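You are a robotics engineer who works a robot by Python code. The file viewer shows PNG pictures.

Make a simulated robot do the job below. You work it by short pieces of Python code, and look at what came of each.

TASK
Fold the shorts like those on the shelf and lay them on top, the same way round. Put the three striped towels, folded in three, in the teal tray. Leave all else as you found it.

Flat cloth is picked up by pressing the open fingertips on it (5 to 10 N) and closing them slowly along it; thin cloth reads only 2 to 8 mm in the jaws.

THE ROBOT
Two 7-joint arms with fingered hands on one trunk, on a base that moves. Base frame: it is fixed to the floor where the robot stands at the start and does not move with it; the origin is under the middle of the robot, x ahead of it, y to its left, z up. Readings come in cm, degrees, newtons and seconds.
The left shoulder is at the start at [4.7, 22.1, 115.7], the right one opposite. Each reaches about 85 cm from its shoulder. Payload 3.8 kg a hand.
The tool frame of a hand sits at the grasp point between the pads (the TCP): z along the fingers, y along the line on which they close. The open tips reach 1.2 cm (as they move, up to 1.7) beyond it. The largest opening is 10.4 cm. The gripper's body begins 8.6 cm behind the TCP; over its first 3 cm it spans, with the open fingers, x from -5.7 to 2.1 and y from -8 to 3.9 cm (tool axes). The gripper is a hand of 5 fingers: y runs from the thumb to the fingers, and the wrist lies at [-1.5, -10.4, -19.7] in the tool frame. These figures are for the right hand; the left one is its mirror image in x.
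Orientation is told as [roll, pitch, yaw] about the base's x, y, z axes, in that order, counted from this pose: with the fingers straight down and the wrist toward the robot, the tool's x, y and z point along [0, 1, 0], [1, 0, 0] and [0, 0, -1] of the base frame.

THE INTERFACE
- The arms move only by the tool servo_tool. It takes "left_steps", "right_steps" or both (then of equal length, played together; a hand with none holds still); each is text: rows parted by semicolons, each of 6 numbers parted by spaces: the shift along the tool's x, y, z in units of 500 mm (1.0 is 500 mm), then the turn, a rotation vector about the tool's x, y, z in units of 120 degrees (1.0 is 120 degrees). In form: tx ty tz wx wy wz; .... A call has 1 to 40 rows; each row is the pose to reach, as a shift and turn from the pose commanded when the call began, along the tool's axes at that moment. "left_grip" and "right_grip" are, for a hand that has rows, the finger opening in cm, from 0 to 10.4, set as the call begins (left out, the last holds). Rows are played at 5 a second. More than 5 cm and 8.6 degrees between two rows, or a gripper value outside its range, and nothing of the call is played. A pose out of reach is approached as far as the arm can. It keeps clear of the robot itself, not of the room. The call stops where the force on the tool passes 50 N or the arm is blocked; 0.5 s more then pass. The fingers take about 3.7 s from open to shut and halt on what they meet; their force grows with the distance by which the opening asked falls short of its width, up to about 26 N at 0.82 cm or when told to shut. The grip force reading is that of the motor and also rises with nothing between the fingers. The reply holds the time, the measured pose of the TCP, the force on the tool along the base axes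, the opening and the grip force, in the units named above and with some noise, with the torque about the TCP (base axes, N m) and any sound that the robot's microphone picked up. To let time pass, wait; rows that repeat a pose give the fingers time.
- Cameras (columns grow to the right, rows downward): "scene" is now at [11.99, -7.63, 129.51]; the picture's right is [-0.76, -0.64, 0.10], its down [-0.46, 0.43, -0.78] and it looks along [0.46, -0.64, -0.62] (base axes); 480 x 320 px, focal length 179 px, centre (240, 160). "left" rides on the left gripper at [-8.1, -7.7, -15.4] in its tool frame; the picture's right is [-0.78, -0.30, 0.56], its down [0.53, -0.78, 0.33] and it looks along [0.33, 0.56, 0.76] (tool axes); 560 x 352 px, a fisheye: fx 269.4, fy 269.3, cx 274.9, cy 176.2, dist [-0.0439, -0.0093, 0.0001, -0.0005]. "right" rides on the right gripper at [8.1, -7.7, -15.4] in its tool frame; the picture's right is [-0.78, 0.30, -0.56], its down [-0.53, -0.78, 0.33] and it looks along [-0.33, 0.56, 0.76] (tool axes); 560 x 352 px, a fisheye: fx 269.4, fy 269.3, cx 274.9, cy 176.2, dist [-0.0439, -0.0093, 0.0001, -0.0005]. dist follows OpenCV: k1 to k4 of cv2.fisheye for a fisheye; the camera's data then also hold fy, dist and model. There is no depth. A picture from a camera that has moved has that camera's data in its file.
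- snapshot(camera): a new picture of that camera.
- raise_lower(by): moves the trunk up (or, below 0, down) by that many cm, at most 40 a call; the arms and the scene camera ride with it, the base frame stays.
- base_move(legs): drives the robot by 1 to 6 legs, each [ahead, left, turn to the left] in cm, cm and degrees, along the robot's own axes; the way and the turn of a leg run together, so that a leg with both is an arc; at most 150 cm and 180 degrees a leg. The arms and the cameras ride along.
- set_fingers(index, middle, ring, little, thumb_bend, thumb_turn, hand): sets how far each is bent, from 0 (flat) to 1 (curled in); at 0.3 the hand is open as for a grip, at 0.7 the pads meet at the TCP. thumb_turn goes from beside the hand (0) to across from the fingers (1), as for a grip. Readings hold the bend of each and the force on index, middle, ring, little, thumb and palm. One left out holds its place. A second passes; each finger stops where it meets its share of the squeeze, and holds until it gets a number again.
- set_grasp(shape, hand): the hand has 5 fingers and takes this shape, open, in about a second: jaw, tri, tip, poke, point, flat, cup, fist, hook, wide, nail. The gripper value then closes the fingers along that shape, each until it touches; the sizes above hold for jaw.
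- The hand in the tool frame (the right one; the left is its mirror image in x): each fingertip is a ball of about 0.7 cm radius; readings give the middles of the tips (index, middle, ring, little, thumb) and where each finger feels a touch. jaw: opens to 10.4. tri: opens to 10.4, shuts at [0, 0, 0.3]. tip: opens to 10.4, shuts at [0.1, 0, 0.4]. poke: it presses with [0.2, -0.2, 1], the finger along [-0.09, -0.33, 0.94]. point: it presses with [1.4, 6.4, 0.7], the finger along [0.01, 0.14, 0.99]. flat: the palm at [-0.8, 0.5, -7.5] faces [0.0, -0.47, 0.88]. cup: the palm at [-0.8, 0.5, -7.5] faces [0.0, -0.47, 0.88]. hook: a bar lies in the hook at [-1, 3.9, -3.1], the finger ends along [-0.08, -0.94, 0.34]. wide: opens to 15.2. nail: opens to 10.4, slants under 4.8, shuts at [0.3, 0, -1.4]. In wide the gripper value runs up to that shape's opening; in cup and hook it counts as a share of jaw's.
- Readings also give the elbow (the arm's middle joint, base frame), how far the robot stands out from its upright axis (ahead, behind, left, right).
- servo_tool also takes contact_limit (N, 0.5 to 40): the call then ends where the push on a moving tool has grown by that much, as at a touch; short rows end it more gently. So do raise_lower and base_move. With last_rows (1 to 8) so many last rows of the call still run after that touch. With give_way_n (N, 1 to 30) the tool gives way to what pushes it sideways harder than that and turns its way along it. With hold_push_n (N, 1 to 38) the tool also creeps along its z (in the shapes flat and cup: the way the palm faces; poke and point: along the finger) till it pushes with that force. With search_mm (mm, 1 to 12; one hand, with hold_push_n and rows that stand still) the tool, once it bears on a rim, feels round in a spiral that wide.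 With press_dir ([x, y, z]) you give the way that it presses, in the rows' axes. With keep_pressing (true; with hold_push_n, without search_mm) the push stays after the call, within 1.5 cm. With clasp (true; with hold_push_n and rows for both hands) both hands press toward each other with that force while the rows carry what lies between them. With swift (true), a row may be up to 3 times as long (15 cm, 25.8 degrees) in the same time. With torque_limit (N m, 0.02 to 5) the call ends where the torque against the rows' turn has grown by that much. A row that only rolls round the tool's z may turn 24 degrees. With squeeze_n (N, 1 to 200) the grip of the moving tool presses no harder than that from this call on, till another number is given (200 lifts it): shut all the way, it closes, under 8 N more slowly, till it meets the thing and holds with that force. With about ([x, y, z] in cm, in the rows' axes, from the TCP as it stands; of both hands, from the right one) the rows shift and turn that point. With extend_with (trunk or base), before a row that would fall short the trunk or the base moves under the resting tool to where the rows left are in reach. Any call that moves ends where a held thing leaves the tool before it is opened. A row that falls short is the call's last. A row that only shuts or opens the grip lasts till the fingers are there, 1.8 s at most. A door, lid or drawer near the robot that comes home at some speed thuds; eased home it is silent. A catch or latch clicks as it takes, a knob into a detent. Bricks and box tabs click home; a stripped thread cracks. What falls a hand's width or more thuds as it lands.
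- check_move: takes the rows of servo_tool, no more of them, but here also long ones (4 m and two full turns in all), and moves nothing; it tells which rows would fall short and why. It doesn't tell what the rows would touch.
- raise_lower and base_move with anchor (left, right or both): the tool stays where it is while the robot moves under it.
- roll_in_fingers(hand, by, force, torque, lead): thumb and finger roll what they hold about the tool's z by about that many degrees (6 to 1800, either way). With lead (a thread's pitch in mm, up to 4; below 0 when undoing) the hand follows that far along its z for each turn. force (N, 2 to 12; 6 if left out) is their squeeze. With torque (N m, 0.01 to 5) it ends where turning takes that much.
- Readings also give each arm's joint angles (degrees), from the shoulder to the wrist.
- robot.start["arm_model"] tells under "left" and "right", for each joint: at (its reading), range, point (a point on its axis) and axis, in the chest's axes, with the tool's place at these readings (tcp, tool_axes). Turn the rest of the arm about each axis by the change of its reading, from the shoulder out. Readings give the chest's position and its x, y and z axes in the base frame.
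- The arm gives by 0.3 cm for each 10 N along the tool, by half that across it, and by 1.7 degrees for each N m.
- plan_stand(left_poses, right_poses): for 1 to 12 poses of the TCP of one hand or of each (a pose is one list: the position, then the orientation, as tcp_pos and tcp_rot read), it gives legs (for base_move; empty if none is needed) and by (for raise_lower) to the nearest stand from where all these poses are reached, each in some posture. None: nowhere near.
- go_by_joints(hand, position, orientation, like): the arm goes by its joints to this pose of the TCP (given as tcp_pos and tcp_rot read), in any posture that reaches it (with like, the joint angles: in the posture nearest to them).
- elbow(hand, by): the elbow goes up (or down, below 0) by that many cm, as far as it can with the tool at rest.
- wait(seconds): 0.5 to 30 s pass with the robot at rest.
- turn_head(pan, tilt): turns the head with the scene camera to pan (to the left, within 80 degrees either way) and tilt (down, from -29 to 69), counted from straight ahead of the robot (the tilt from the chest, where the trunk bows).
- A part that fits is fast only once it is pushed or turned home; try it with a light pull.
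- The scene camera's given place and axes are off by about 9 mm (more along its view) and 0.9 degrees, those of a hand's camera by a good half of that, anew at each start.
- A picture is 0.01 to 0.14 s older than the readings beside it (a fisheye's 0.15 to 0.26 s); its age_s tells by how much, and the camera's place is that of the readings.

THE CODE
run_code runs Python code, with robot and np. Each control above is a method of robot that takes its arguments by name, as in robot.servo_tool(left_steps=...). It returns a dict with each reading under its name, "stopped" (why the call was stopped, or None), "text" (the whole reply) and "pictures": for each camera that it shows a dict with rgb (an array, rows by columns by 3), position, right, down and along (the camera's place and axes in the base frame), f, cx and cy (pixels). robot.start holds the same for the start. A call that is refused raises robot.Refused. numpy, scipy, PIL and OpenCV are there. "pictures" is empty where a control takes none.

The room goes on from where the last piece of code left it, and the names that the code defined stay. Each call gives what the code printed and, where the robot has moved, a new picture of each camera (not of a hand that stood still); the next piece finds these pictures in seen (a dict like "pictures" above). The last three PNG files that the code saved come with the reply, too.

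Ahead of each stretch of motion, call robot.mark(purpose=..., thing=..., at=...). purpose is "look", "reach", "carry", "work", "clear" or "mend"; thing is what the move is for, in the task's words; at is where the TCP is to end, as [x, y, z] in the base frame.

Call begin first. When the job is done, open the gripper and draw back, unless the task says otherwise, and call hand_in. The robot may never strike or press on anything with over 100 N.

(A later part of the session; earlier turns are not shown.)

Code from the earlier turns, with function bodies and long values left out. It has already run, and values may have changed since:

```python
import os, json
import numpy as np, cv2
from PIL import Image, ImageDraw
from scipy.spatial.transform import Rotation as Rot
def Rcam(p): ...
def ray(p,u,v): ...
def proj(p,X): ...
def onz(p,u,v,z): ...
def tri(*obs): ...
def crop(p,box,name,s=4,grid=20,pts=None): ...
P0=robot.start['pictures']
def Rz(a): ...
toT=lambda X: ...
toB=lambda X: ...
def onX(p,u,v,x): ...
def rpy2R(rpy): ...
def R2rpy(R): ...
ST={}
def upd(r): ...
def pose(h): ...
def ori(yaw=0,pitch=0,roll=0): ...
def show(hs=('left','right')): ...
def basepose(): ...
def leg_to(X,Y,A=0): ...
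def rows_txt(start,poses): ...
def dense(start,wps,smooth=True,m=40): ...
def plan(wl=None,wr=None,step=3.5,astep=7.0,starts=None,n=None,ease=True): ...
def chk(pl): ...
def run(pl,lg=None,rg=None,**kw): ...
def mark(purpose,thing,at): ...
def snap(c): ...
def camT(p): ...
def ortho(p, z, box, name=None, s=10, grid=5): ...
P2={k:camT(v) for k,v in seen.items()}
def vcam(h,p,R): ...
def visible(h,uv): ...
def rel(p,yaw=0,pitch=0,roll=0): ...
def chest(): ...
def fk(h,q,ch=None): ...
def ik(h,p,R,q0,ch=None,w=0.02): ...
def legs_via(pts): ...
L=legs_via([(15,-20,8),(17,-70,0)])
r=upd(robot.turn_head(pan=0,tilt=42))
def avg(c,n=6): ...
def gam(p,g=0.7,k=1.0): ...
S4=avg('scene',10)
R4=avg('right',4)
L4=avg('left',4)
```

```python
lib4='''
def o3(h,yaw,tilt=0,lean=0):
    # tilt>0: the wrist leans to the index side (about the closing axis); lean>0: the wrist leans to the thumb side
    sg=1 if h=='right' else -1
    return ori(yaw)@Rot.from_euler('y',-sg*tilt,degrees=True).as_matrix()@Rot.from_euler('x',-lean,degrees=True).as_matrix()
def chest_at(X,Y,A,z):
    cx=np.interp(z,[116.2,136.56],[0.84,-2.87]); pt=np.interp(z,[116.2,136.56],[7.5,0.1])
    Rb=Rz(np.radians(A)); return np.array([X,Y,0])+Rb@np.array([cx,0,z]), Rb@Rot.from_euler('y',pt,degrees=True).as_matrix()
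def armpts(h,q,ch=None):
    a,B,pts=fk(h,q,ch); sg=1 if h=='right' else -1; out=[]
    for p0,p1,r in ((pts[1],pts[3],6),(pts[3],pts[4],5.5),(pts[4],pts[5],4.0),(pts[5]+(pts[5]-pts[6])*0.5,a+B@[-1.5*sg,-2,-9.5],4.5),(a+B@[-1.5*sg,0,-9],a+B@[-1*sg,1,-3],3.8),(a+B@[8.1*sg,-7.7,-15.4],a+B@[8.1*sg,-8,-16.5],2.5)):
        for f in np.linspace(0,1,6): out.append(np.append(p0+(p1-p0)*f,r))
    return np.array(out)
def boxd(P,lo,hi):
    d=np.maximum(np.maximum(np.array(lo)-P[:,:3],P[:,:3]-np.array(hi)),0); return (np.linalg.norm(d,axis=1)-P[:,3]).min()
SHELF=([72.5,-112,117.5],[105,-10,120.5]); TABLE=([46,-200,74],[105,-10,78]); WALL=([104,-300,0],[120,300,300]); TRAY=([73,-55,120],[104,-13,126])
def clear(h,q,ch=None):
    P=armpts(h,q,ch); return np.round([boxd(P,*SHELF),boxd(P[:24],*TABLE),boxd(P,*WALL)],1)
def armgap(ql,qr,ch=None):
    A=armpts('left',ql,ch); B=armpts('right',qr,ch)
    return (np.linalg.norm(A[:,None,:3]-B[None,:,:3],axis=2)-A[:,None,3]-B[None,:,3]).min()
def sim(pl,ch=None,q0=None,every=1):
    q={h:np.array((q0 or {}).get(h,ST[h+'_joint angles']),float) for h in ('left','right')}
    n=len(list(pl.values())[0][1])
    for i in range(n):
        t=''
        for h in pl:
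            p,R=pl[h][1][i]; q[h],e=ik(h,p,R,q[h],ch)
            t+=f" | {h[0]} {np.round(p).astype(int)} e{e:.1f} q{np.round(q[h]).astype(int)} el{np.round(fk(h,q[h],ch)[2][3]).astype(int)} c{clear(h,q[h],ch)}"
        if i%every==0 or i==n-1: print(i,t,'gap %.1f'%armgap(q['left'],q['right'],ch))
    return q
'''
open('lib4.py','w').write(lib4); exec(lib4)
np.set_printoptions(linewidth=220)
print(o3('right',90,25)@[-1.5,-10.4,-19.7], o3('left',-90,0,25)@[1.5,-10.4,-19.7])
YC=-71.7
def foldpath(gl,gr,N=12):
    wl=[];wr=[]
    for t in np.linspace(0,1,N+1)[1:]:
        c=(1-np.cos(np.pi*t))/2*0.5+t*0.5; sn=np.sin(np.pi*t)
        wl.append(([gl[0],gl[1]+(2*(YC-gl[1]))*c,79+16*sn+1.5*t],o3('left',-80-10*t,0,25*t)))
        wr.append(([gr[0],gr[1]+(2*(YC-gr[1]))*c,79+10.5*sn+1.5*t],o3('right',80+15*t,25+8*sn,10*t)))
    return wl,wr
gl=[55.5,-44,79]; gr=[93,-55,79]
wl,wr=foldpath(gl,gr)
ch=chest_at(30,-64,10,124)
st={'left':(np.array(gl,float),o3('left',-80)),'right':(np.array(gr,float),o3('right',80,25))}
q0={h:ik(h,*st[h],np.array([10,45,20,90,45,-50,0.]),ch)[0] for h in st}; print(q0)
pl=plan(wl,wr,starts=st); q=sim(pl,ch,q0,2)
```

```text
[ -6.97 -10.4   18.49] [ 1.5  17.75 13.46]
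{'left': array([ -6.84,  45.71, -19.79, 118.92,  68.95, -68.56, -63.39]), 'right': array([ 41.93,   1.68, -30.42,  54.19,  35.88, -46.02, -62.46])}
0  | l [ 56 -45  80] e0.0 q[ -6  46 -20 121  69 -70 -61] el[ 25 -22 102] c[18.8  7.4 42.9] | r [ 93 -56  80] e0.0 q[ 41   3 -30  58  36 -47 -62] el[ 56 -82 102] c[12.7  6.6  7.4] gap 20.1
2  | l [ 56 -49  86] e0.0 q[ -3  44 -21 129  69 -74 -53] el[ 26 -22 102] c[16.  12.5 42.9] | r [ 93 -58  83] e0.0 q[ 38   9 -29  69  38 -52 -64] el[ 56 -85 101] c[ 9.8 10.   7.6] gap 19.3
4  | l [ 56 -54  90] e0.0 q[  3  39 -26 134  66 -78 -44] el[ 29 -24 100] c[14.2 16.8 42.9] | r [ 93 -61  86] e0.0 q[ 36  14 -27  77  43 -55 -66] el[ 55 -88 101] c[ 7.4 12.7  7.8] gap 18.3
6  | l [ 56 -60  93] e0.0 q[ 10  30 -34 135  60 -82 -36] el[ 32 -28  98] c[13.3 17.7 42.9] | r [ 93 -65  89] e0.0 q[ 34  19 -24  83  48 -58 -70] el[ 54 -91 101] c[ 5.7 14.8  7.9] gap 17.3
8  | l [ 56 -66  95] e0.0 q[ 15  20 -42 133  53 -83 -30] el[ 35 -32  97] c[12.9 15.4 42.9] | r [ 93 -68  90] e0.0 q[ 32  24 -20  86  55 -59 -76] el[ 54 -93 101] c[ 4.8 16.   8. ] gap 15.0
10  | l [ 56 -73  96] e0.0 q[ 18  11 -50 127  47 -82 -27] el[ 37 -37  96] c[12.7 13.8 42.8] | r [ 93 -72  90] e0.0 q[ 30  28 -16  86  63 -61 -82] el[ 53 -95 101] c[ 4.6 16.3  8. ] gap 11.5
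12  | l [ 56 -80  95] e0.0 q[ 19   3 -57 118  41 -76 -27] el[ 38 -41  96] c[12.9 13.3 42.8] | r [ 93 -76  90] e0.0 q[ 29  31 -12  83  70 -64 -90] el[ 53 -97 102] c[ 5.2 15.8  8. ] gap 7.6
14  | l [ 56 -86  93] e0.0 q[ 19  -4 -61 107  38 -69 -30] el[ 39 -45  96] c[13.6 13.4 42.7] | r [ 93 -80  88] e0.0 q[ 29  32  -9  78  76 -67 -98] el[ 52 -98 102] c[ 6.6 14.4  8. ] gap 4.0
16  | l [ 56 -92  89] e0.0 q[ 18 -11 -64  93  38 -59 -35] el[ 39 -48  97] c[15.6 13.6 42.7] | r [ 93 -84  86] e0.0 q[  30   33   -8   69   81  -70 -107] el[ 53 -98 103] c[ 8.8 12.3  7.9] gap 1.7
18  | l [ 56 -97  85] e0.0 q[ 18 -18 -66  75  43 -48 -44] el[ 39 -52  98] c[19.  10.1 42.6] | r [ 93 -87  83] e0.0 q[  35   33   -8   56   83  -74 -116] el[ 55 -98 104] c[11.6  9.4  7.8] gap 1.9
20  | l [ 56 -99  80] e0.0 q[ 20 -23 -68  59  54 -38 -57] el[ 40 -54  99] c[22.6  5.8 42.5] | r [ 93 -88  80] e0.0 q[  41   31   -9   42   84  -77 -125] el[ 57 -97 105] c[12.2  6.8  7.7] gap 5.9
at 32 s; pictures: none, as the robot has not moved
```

```python
L=legs_via([(29,-65,8)]); print(L)
mark('reach','the shorts',[69,-95,104])
r=upd(robot.base_move(legs=L)); print(r['stopped'],basepose(),ST['stands out']); show()
if r['stopped'] is None:
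    mark('reach','the shorts',pose('right')[0]-[0,0,12])
    r=upd(robot.raise_lower(by=-12)); show(); print(chest())
```

```text
[[12.806075670956137, 5.180165493012567, 7.899999999999999]]
stopped in leg 1: the robot was blocked (the scanner: something stands in the base's way); the commanded pose is now the measured one (np.float64(28.416579586793077), np.float64(-64.98916913292133), np.float64(7.699999999999999)) [43.0, 37.0, 44.0, 55.0]
t 38.3 stopped stopped in leg 1: the robot was blocked (the scanner: something stands in the base's way); the commanded pose is now the measured one
left [ 58.02 -24.8  104.08] [ 0.   0.  -2.1] F [0.25 0.19 0.  ] open 10.37 gf 0.1 ff [0.0, 0.1, 0.1, 0.1, 0.0, 0.0] elb [ 17.16 -28.65 112.59] q [-22.4, 29.4, 26.9, 129.4, 44.9, -77.4, -8.9]
right [ 67.77 -96.05 104.25] [-0.1 -0.3 18.1] F [0.06 0.13 0.  ] open 10.39 gf 0.0 ff [0.0, 0.0, 0.1, 0.0, 0.1, 0.0] elb [  27.72 -113.04  124.  ] q [-42.6, 57.0, 30.3, 129.5, 54.8, -55.6, 10.2]
at 38 s; pictures: scene, right, left
```

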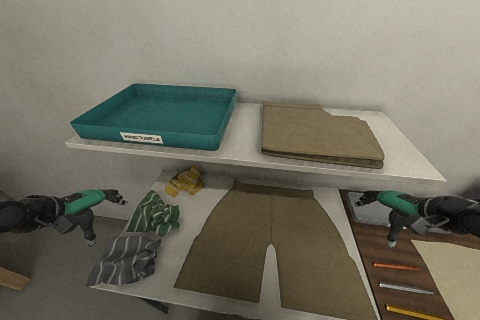

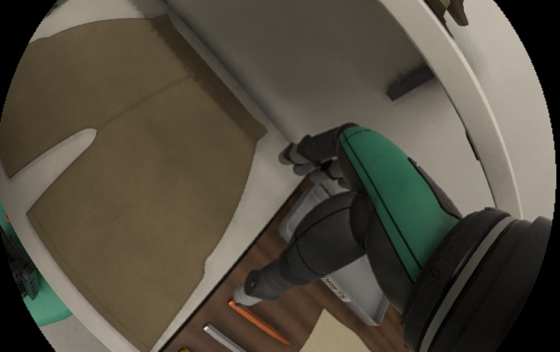

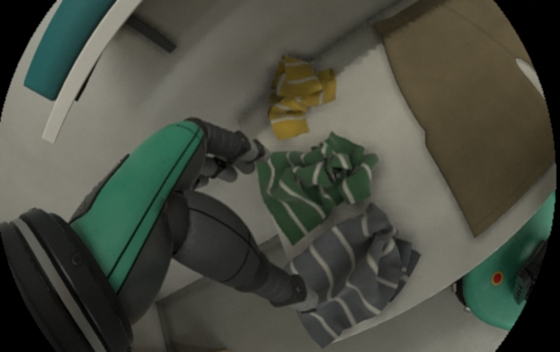

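```python
S5=avg('scene',8); R5=avg('right',4); L5=avg('left',4)
crop(gam(S5,1.0,1.25),(250,90,400,180),'a.png',9,10)
crop(gam(R5,0.8,1.3),(0,0,300,352),'b.png',3,20)
mark('look','the shorts',pose('right')[0])
r=upd(robot.turn_head(pan=-8,tilt=60))
```

```text
at 40 s; pictures: scene, a.png, b.png
```

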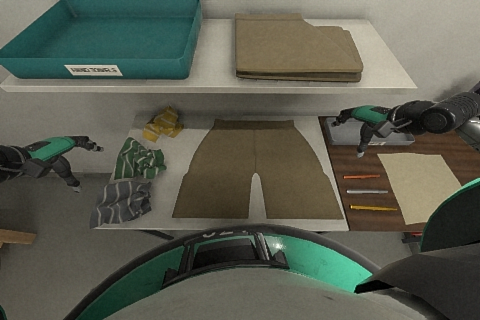

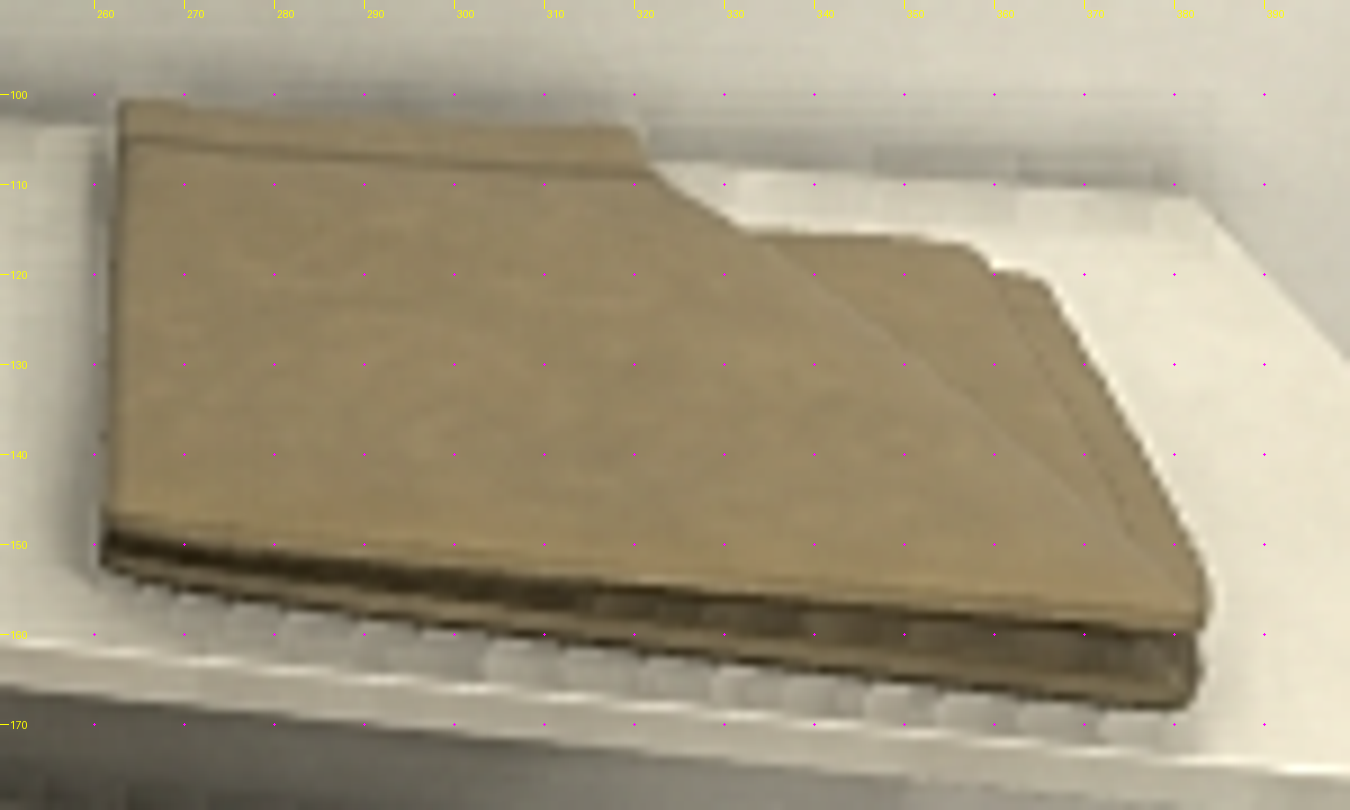

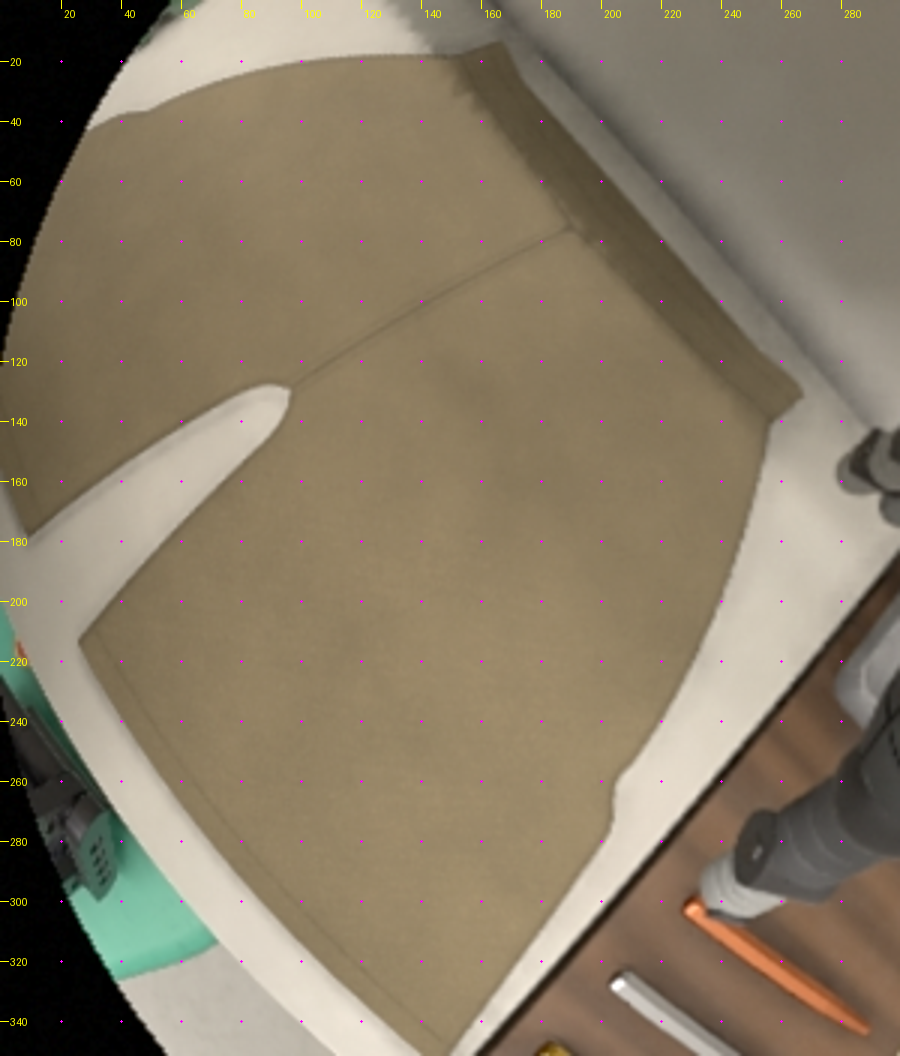

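```python
S6=avg('scene',6)
def norm_img(im):
    im=im.astype(float); return np.clip(im*200/np.percentile(im,95),0,255).astype(np.uint8)
def multi(ps,z,box,name,s=7,grid=5,cols=2):
    ims=[]
    for p in ps:
        q=dict(p); q['rgb']=norm_img(p['rgb']); ortho(q,z,box,'/tmp/_t.png',s,grid); ims.append(Image.open('/tmp/_t.png').copy())
    W,H=ims[0].size; rows=(len(ims)+cols-1)//cols; out=Image.new('RGB',(W*cols,H*rows))
    for i,im in enumerate(ims): out.paste(im,((i%cols)*W,(i//cols)*H))
    out.save(name)
multi([S6,R5,L5,R4,L4,P2['right']],78,(44,105,-108,-30),'a.png',s=8,grid=5,cols=2)
```

```text
at 40 s; pictures: _t.png, a.png
```

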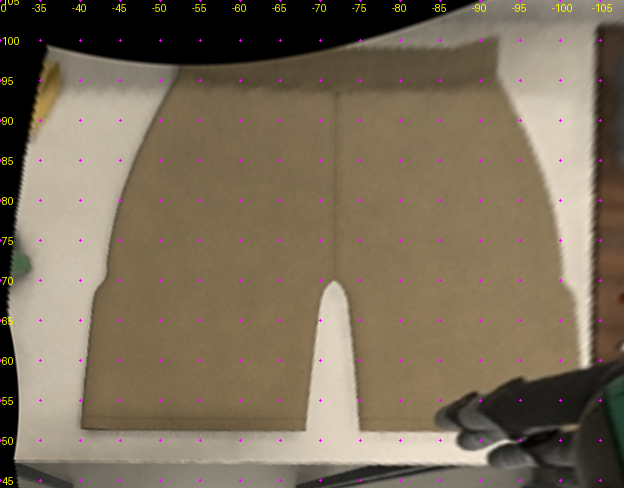

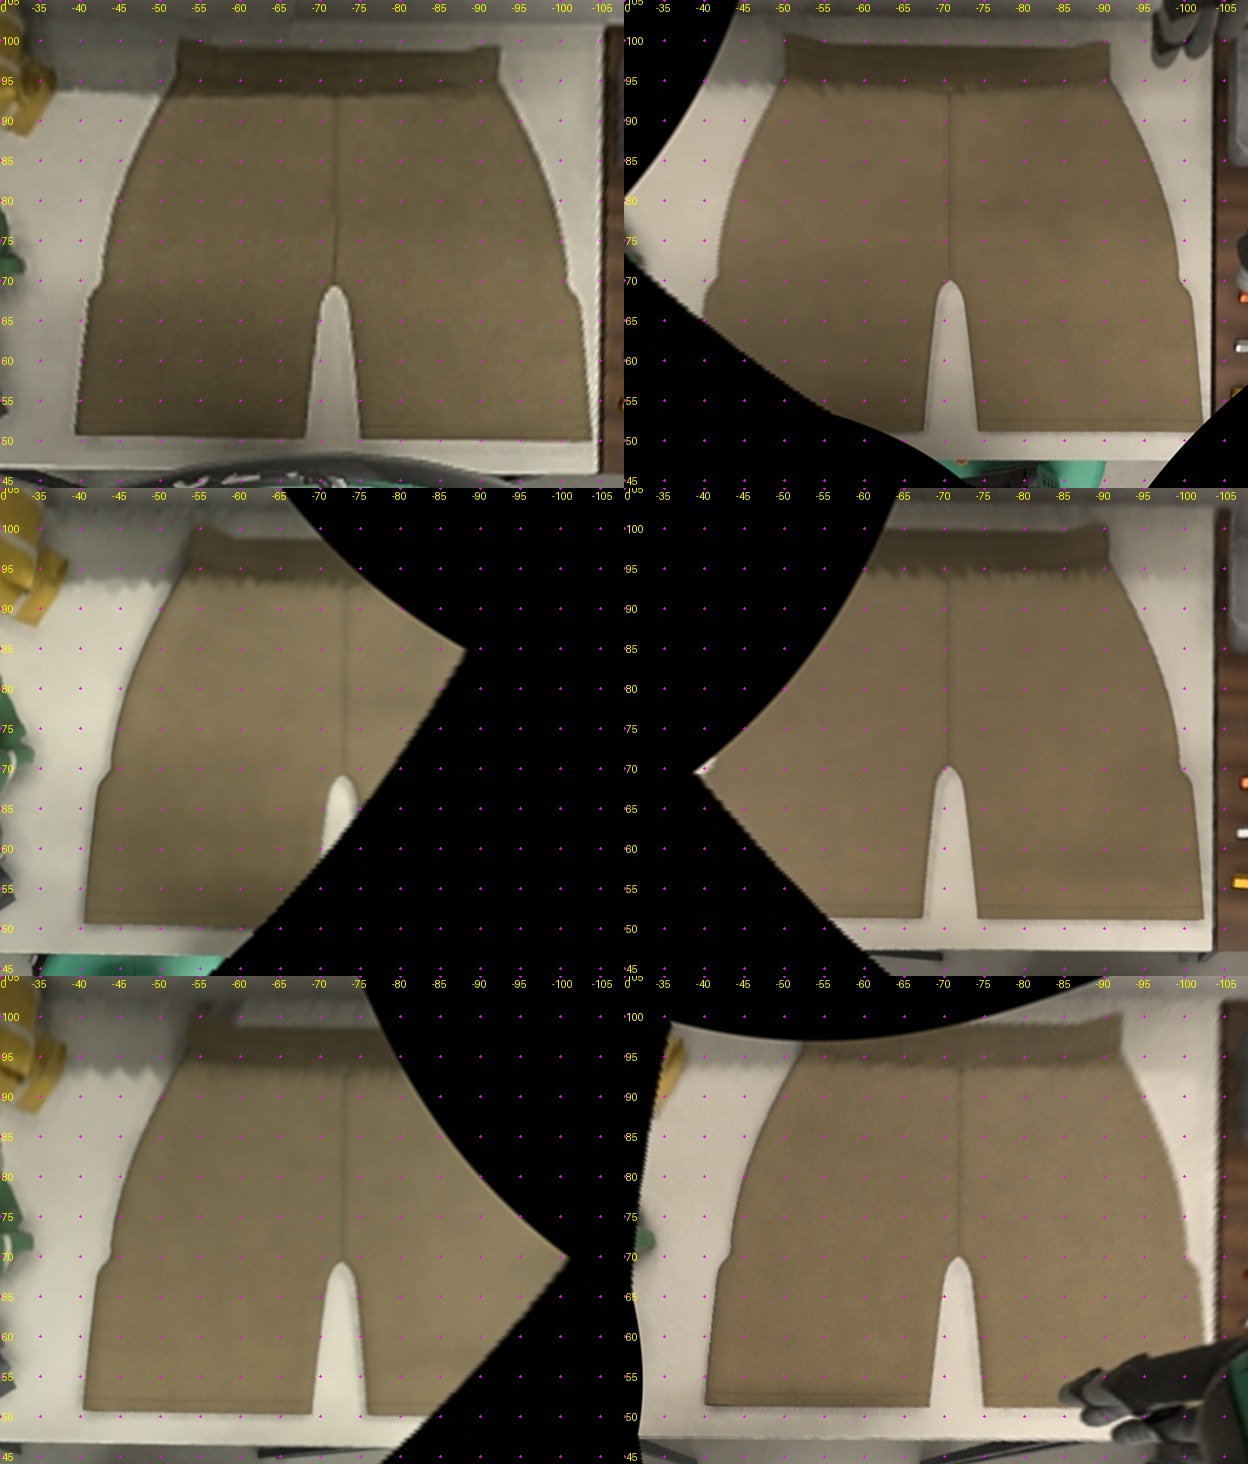

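```python
mark('reach','the shorts',pose('right')[0]-[0,0,14])
r=upd(robot.raise_lower(by=-14)); show(); print(chest()[0], ST['chest axes'])
ZT=79.0; YC=-71.55
gl=np.array([55.0,-44.6,ZT]); gr=np.array([93.0,-55.2,ZT])
RL=o3('left',-85); RR=o3('right',78,25)
pl=plan(wl=[([56,-40,89],o3('left',-70)),(gl+[0,0,5],RL)],wr=[([86,-62,89],o3('right',68,20)),(gr+[0,0,5],RR)],step=4.5,astep=8)
r=chk(pl); q=sim(pl,every=3)
```

```text
t 41.8 stopped None
left [ 58.06 -24.81  90.2 ] [ 0.1 -0.1 -2.1] F [ 0.19  0.38 -0.1 ] open 10.37 gf 0.1 ff [0.0, 0.1, 0.1, 0.1, 0.0, 0.1] elb [ 16.37 -26.92 100.41] q [-26.2, 33.5, 30.1, 133.0, 48.6, -73.4, -5.4]
right [ 67.8  -96.04  90.45] [-0.2 -0.4 18.1] F [0. 0. 0.] open 10.39 gf 0.0 ff [0.0, 0.1, 0.0, 0.0, 0.0, 0.0] elb [  26.78 -109.11  104.72] q [-33.9, 43.6, 31.7, 133.1, 52.8, -65.1, 1.1]
[ 27.25 -65.29 122.32] [[0.9784, -0.1944, -0.0701], [0.1949, 0.9808, 0.0], [0.0688, -0.0136, 0.9975]]
every row is in reach
left fingertips at the last pose, as now bent (base frame): [[35.5, -65.6, 83.5], [37.1, -66.1, 83.4], [38.7, -66.6, 83.8], [40.2, -66.7, 85.7], [38.9, -54.4, 83.6]]
right fingertips at the last pose, as now bent (base frame): [[72.5, -77.3, 83.3], [74.0, -78.0, 83.9], [75.1, -78.7, 85.0], [75.5, -79.2, 87.3], [66.9, -87.6, 83.6]]
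0  | l [ 58 -26  90] e0.0 q[-27  34  30 133  51 -73  -8] el[ 16 -27 101] c[19.5 17.1 41.2] | r [ 69 -94  90] e0.0 q[-31  46  27 133  51 -65   2] el[  28 -110  105] c[10.6 17.4 30.2] gap 32.2
3  | l [ 57 -30  90] e0.0 q[-27  38  26 133  63 -73 -25] el[ 17 -25 102] c[19.4 16.8 41.6] | r [ 75 -83  90] e0.0 q[  0  47  -6 126  41 -67   0] el[  39 -107  102] c[ 6.5 16.9 24.5] gap 32.2
6  | l [ 57 -35  89] e0.0 q[-22  44  18 132  72 -76 -39] el[ 19 -23 103] c[18.4 16.4 42.2] | r [ 80 -72  89] e0.0 q[ 24  33 -27 111  35 -70 -13] el[  47 -100   99] c[ 2.9 15.2 19. ] gap 32.1
9  | l [ 56 -40  89] e0.0 q[-12  48   4 130  77 -80 -51] el[ 23 -22 103] c[15.8 15.7 42.8] | r [ 86 -62  89] e0.0 q[ 41  18 -39  88  35 -65 -30] el[ 54 -91 101] c[ 3.2 15.6 13.5] gap 21.9
12  | l [ 55 -45  84] e0.0 q[ -6  45 -11 125  74 -81 -62] el[ 25 -23 101] c[16.1 11.  43.2] | r [ 93 -55  84] e0.0 q[ 52   3 -43  53  42 -48 -52] el[ 57 -83 104] c[ 8.5 10.7  7.3] gap 19.8
at 42 s; pictures: scene, right, left
```

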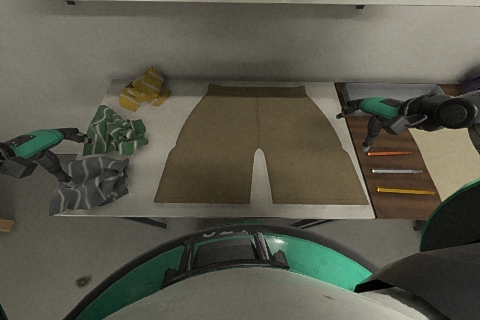

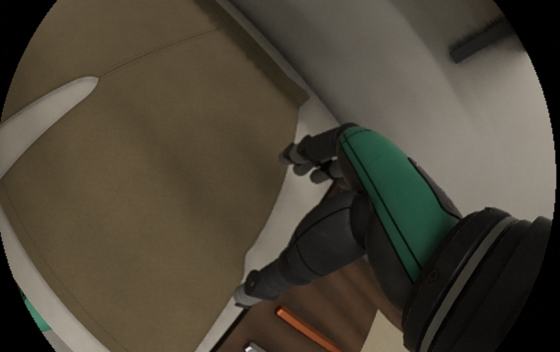

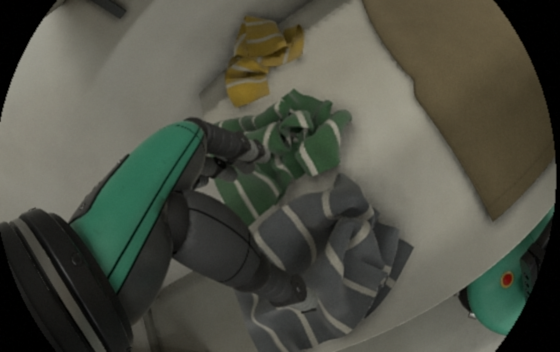

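```python
pl=plan(wl=[([56,-40,88],o3('left',-68)),(gl+[0,0,4.5],RL)],wr=[([85,-63,86],o3('right',66,20)),(gr+[0,0,4.5],RR)],step=4.5,astep=8)
mark('reach','the shorts',gr)
r=run(pl,lg=5.5,rg=5.5); show(); print(ST['left_fingertips'],ST['right_fingertips'])
def tips(h):
    p,R=pose(h); return np.array(ST[h+'_fingertips'])@R.T+p
print(tips('left'),tips('right'))
```

```text
t 45.2 stopped None
left [ 54.95 -44.57  83.36] [  0.1   0.1 -84.9] F [0.12 0.57 0.  ] open 5.42 gf 0.0 ff [0.0, 0.1, 0.1, 0.0, 0.2, 0.0] elb [ 24.85 -22.1  101.51] q [-5.7, 47.1, -12.4, 124.3, 74.5, -78.1, -61.7]
right [ 92.94 -55.22  83.28] [-24.6  -0.2  78. ] F [-0.07  0.19  0.1 ] open 5.46 gf 0.0 ff [0.0, 0.0, 0.0, 0.0, 0.0, 0.1] elb [ 57.61 -83.49 104.59] q [53.5, 4.2, -46.2, 51.9, 44.9, -46.5, -50.9]
[[-0.63, 3.43, 0.35], [1.14, 3.4, 0.51], [2.76, 3.48, -0.05], [4.28, 3.85, -1.21], [0.01, -3.51, 0.26]] [[0.65, 3.36, 0.43], [-1.08, 3.56, 0.39], [-2.7, 3.41, -0.02], [-4.22, 3.72, -1.17], [-0.05, -3.49, 0.31]]
[[ 54.63 -48.04  83.  ]
 [ 56.39 -47.85  82.85]
 [ 58.01 -47.79  83.41]
 [ 59.56 -48.02  84.57]
 [ 54.65 -41.07  83.11]] [[ 93.24 -51.85  82.63]
 [ 94.8  -51.98  83.39]
 [ 96.04 -52.4   84.43]
 [ 96.99 -52.29  86.11]
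 [ 92.39 -58.67  83.01]]
at 45 s; pictures: scene, right, left
```

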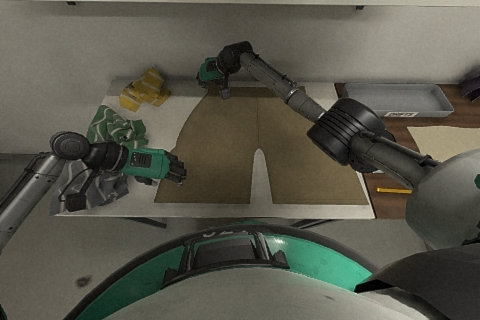

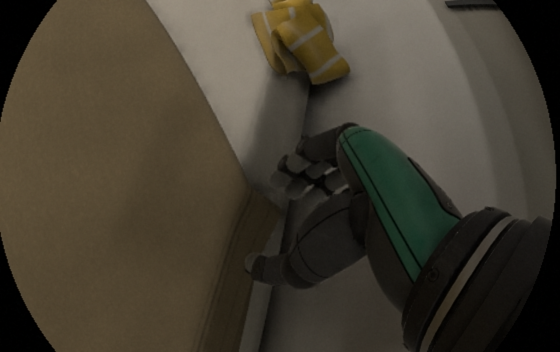

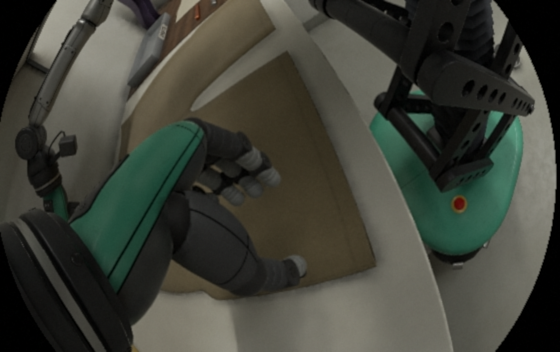

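```python
def tipview(h,z,name,box=(180,100,400,330),s=4,p=None):
    p=p or camT(seen[h]); q=dict(p); q['rgb']=norm_img(p['rgb']); T=tips(h); D=T.copy(); D[:,2]=z
    crop(q,box,name,s,20,pts=list(T)+list(D[[0,1,4]])); return p
pr=tipview('right',79.2,'a.png'); pl_=tipview('left',79.2,'b.png')
multi([pr,pl_],79.2,(44,105,-80,-30),'c.png',s=12)
```

```text
at 45 s; pictures: b.png, _t.png, c.png
```

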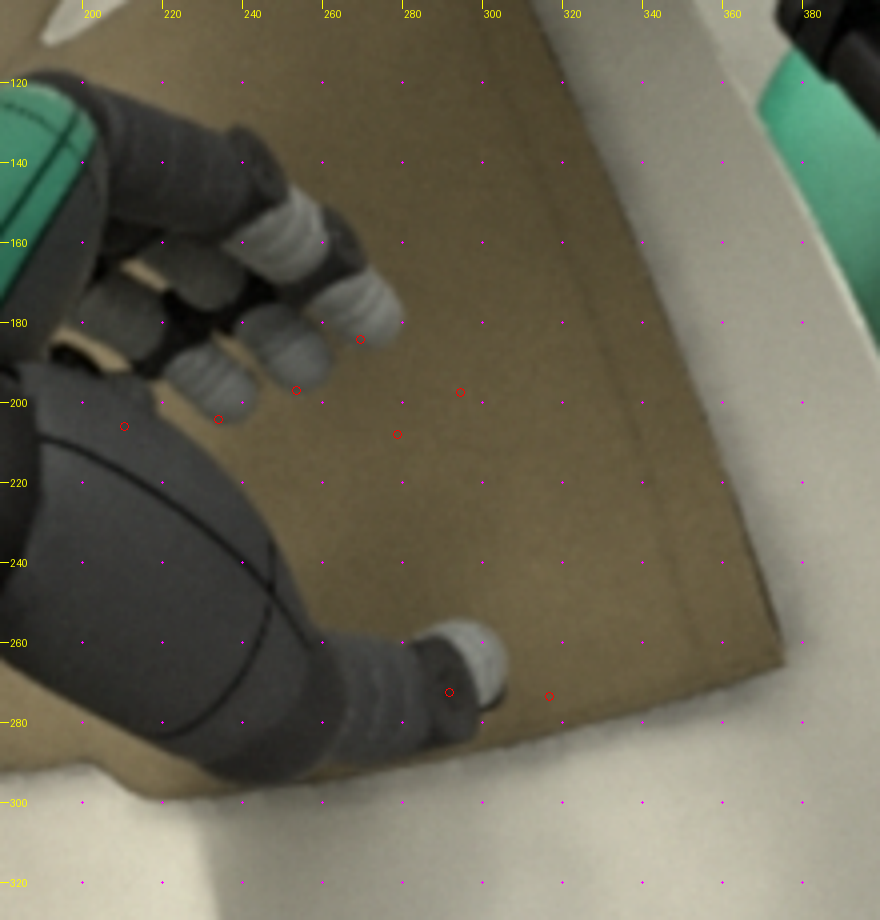

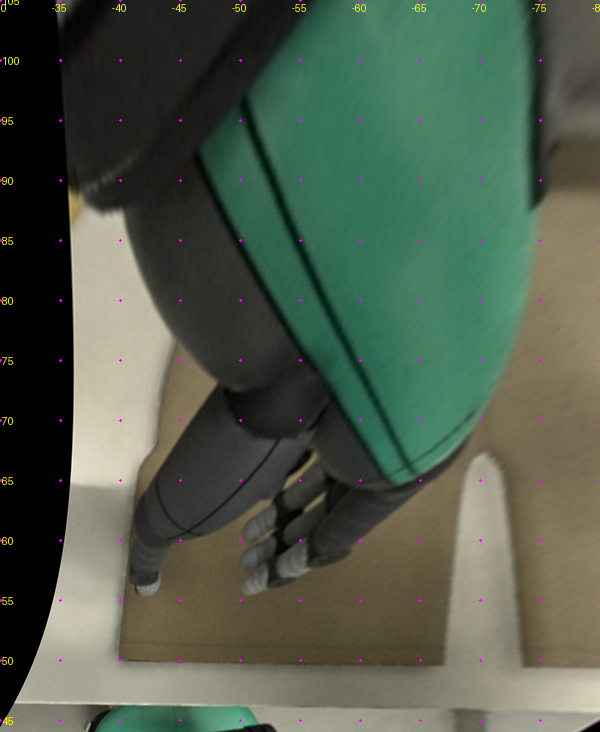

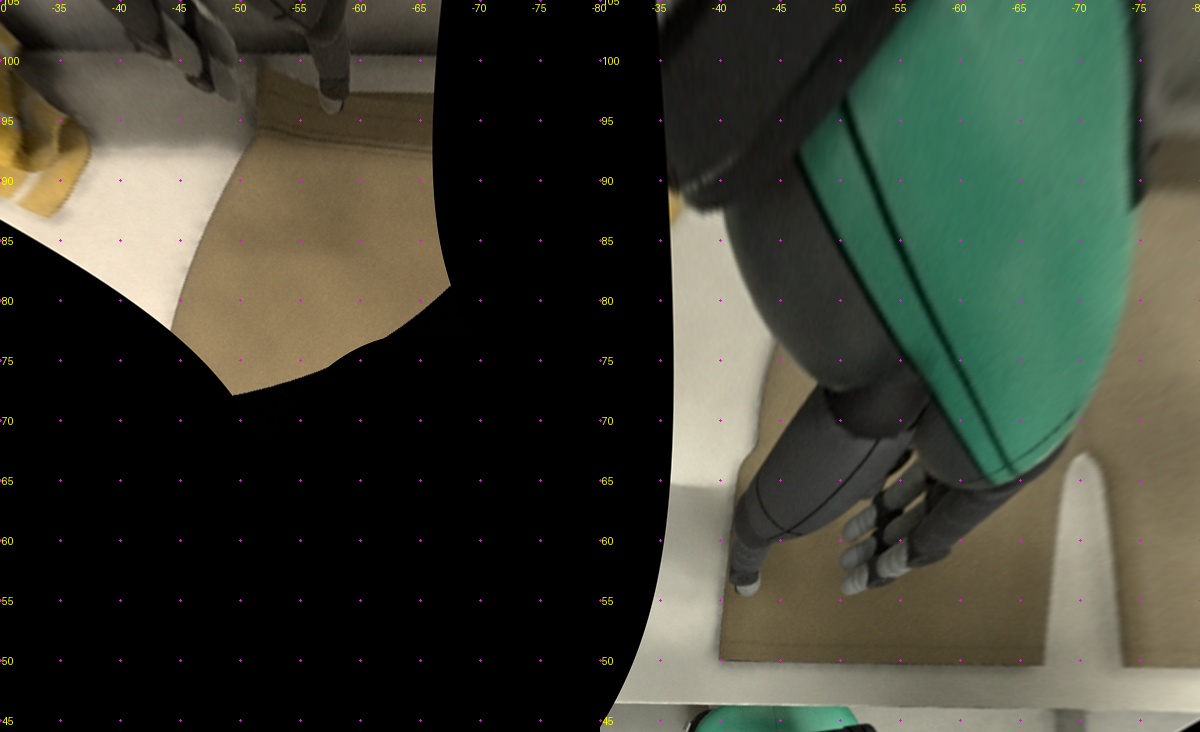

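```python
RL=o3('left',-85,0,1.5); RR=o3('right',78,25,3)
gl=np.array([55.0,-44.4,0]); gr=np.array([92.6,-55.2,0])
pl=plan(wl=[(gl+[0,0,78.6],RL)],wr=[(gr+[0,0,78.7],RR)],step=0.5,ease=False)
mark('reach','the shorts',gr+[0,0,79.5])
r=run(pl,contact_limit=4); print(r['text']); show(); print(tips('left'),tips('right'))
```

```text
clock: 47.6
left_tcp_pos: [37.49, -60.0, 79.58]
left_tcp_rot: [0.0, -1.3, -103.9]
left_ft_force: [0.2, 0.2, -0.2]
left_wrist_torque: [-0.04, 0.03, 0.0]
left_opening: 5.42
left_grip_force: 0.0
left_shape: jaw
left_bend: [0.49, 0.49, 0.49, 0.49, 0.5, 1.0]
left_finger forces: [0.0, 0.0, 0.0, 0.0, 0.0, 0.0]
left_fingertips: [[-0.63, 3.43, 0.35], [1.14, 3.4, 0.51], [2.76, 3.48, -0.05], [4.28, 3.85, -1.21], [0.01, -3.51, 0.26]]
left_joint angles: [-7.0, 44.5, -14.0, 118.7, 73.3, -75.2, -67.6]
left_elbow: [15.38, -29.9, 100.51]
right_tcp_pos: [69.72, -82.3, 79.82]
right_tcp_rot: [-25.2, -2.3, 59.9]
right_ft_force: [-0.3, 0.0, 1.3]
right_wrist_torque: [-0.01, -0.02, -0.01]
right_opening: 5.47
right_grip_force: 0.1
right_shape: jaw
right_bend: [0.49, 0.49, 0.49, 0.49, 0.49, 1.0]
right_finger forces: [0.0, 0.0, 0.1, 0.1, 0.0, 0.0]
right_fingertips: [[0.65, 3.36, 0.43], [-1.08, 3.56, 0.39], [-2.7, 3.41, -0.02], [-4.22, 3.72, -1.17], [-0.01, -3.59, 0.35]]
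right_joint angles: [51.4, 2.9, -45.4, 46.9, 48.5, -40.2, -57.7]
right_elbow: [26.79, -96.87, 103.71]
left joints allow a turn about the tool's z of: [190.0, -100.0]
right joints allow a turn about the tool's z of: [60.0, -20.0]
trunk travel left (down, up): [-29.4, 16.2]
robot x, y, heading: [5.71, -70.71, -11.3]
stands out: [70.0, 37.0, 50.0, 31.0]
chest position: [4.53, -70.6, 122.3]
chest axes: [[0.9784, -0.1945, -0.0704], [0.1949, 0.9808, 0.0], [0.0691, -0.0137, 0.9975]]
head pan, tilt: [-8.0, 60.0]
stops so far: 2
stopped in row 10 (right hand): the force on the tool changed by as much as was asked; the commanded pose now lies on the row's line, as far along as the tool got
t 47.6 stopped stopped in row 10 (right hand): the force on the tool changed by as much as was asked; the commanded pose now lies on the row's line, as far along as the tool got
left [ 54.98 -44.53  79.58] [ -0.   -1.3 -84.9] F [ 0.12  0.25 -0.2 ] open 5.42 gf 0.0 ff [0.0, 0.0, 0.0, 0.0, 0.0, 0.0] elb [ 24.28 -23.26 100.51] q [-7.0, 44.5, -14.0, 118.7, 73.3, -75.2, -67.6]
right [ 92.72 -55.12  79.82] [-25.2  -2.3  78.9] F [-0.28 -0.1   1.3 ] open 5.47 gf 0.1 ff [0.0, 0.0, 0.1, 0.1, 0.0, 0.0] elb [ 56.87 -82.87 103.71] q [51.4, 2.9, -45.4, 46.9, 48.5, -40.2, -57.7]
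[[ 54.66 -48.01  79.31]
 [ 56.42 -47.82  79.15]
 [ 58.04 -47.74  79.71]
 [ 59.58 -47.95  80.88]
 [ 54.68 -41.04  79.24]] [[ 92.97 -51.72  79.29]
 [ 94.52 -51.85  80.07]
 [ 95.75 -52.29  81.12]
 [ 96.67 -52.22  82.82]
 [ 92.18 -58.66  79.36]]
at 48 s; pictures: scene, right, left
```

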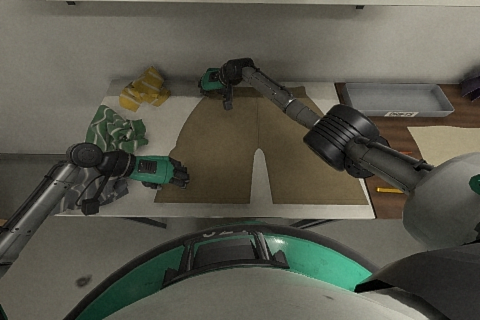

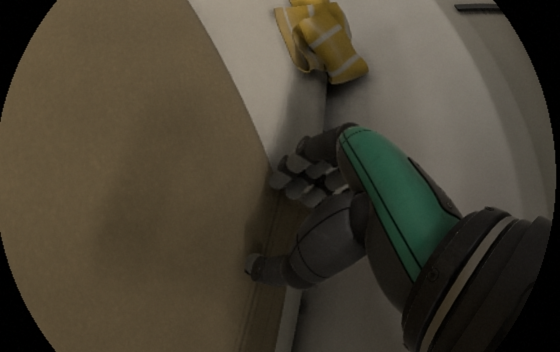

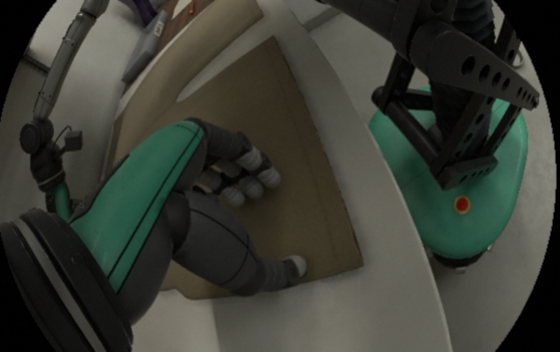

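```python
def still(n): return '; '.join(['0 0 0 0 0 0']*n)
mark('reach','the shorts',pose('right')[0])
r=upd(robot.servo_tool(left_steps=still(4),right_steps=still(4),hold_push_n=7)); show()
r=upd(robot.servo_tool(left_steps=still(12),right_steps=still(12),left_grip=0,right_grip=0,hold_push_n=7)); show(); print(r['text'][-600:]); print(tips('left'),tips('right'))
```

```text
t 48.8 stopped None
left [ 55.   -44.55  79.13] [  0.2  -1.  -84.8] F [0.4  0.67 9.  ] open 5.42 gf 0.1 ff [0.0, 0.0, 0.0, 0.0, 0.0, 0.0] elb [ 24.32 -23.36 100.52] q [-6.9, 44.2, -14.6, 118.0, 72.7, -74.7, -68.0]
right [ 92.75 -55.12  79.8 ] [-25.3  -2.3  78.9] F [-2.15 -0.21  6.7 ] open 5.61 gf 0.0 ff [0.1, 0.0, 0.0, 0.0, 0.0, 0.0] elb [ 56.92 -82.67 103.93] q [51.7, 2.4, -45.3, 45.8, 48.9, -39.8, -58.4]
t 53.8 stopped None
left [ 54.99 -44.53  79.27] [  0.2  -1.3 -84.9] F [ 0.13 -0.06  7.6 ] open 0.0 gf 26.6 ff [0.1, 0.0, 0.0, 0.0, 0.0, 0.1] elb [ 24.32 -23.36 100.52] q [-6.9, 44.3, -14.4, 118.1, 73.2, -74.8, -68.2]
right [ 92.76 -55.05  79.9 ] [-25.3  -2.5  79. ] F [-1.31  1.35  5.8 ] open 0.0 gf 26.1 ff [0.1, 0.0, 0.0, 0.0, 0.1, 0.0] elb [ 56.86 -82.8  103.8 ] q [51.6, 2.6, -45.2, 46.3, 49.1, -39.9, -58.4]
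.16, 0.47], [-2.76, 0.0, 0.09], [-4.31, 0.26, -1.14], [-0.07, -1.22, 0.3]]
right_joint angles: [51.6, 2.6, -45.2, 46.3, 49.1, -39.9, -58.4]
right_elbow: [26.81, -96.8, 103.8]
left joints allow a turn about the tool's z of: [190.0, -100.0]
right joints allow a turn about the tool's z of: [60.0, -20.0]
trunk travel left (down, up): [-29.4, 16.2]
robot x, y, heading: [5.71, -70.7, -11.3]
stands out: [70.0, 37.0, 50.0, 31.0]
chest position: [4.4, -70.57, 122.3]
chest axes: [[0.9785, -0.1945, -0.0692], [0.1949, 0.9808, 0.0001], [0.0679, -0.0136, 0.9976]]
head pan, tilt: [-8.0, 60.0]
stops so far: 2
[[ 54.44 -44.9   78.87]
 [ 56.35 -44.78  78.86]
 [ 57.81 -44.38  79.14]
 [ 59.22 -44.28  80.46]
 [ 55.06 -43.4   78.87]] [[ 92.53 -54.5   79.24]
 [ 94.22 -55.18  80.08]
 [ 95.23 -55.58  81.  ]
 [ 96.13 -55.57  82.78]
 [ 92.71 -56.27  79.61]]
at 54 s; pictures: scene, right, left
```

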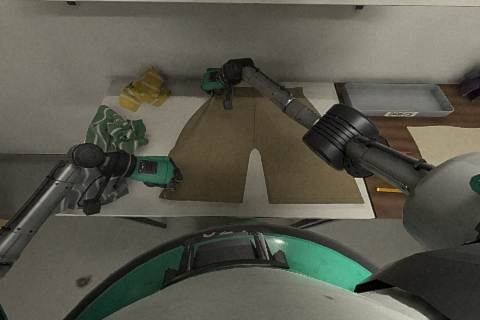

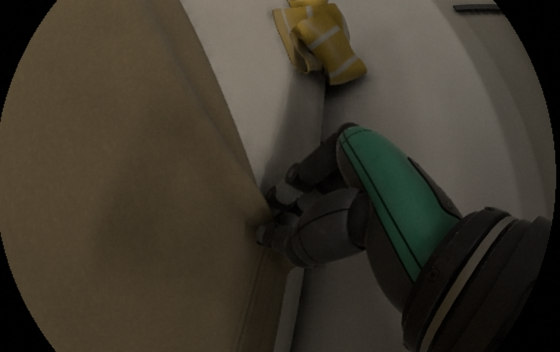

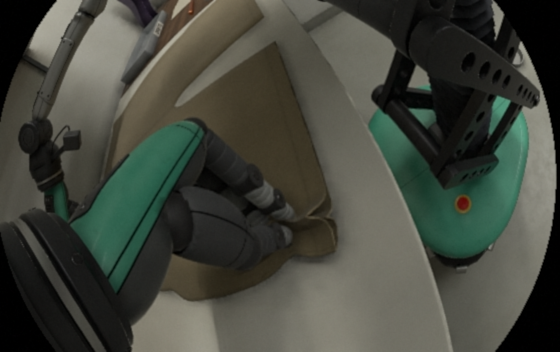

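```python
ZT=78.2
def big(c,box,name,s=5,n=4,g=0.8):
    p=avg(c,n); q=dict(p); x0,y0,x1,y1=box; sub=p['rgb'][y0:y1,x0:x1].astype(float); k=230/np.percentile(sub,98)
    q['rgb']=np.clip(255*(np.clip(p['rgb']*k,0,255)/255.)**g,0,255).astype(np.uint8); crop(q,box,name,s,20); return p
pr=big('right',(190,130,360,310),'a.png'); pl_=big('left',(200,140,370,310),'b.png')
S7=avg('scene'); ortho(gam(S7,0.9,1.4),ZT+.3,(42,108,-115,-2),'c.png',s=11)
```

```text
at 54 s; pictures: a.png, b.png, c.png
```

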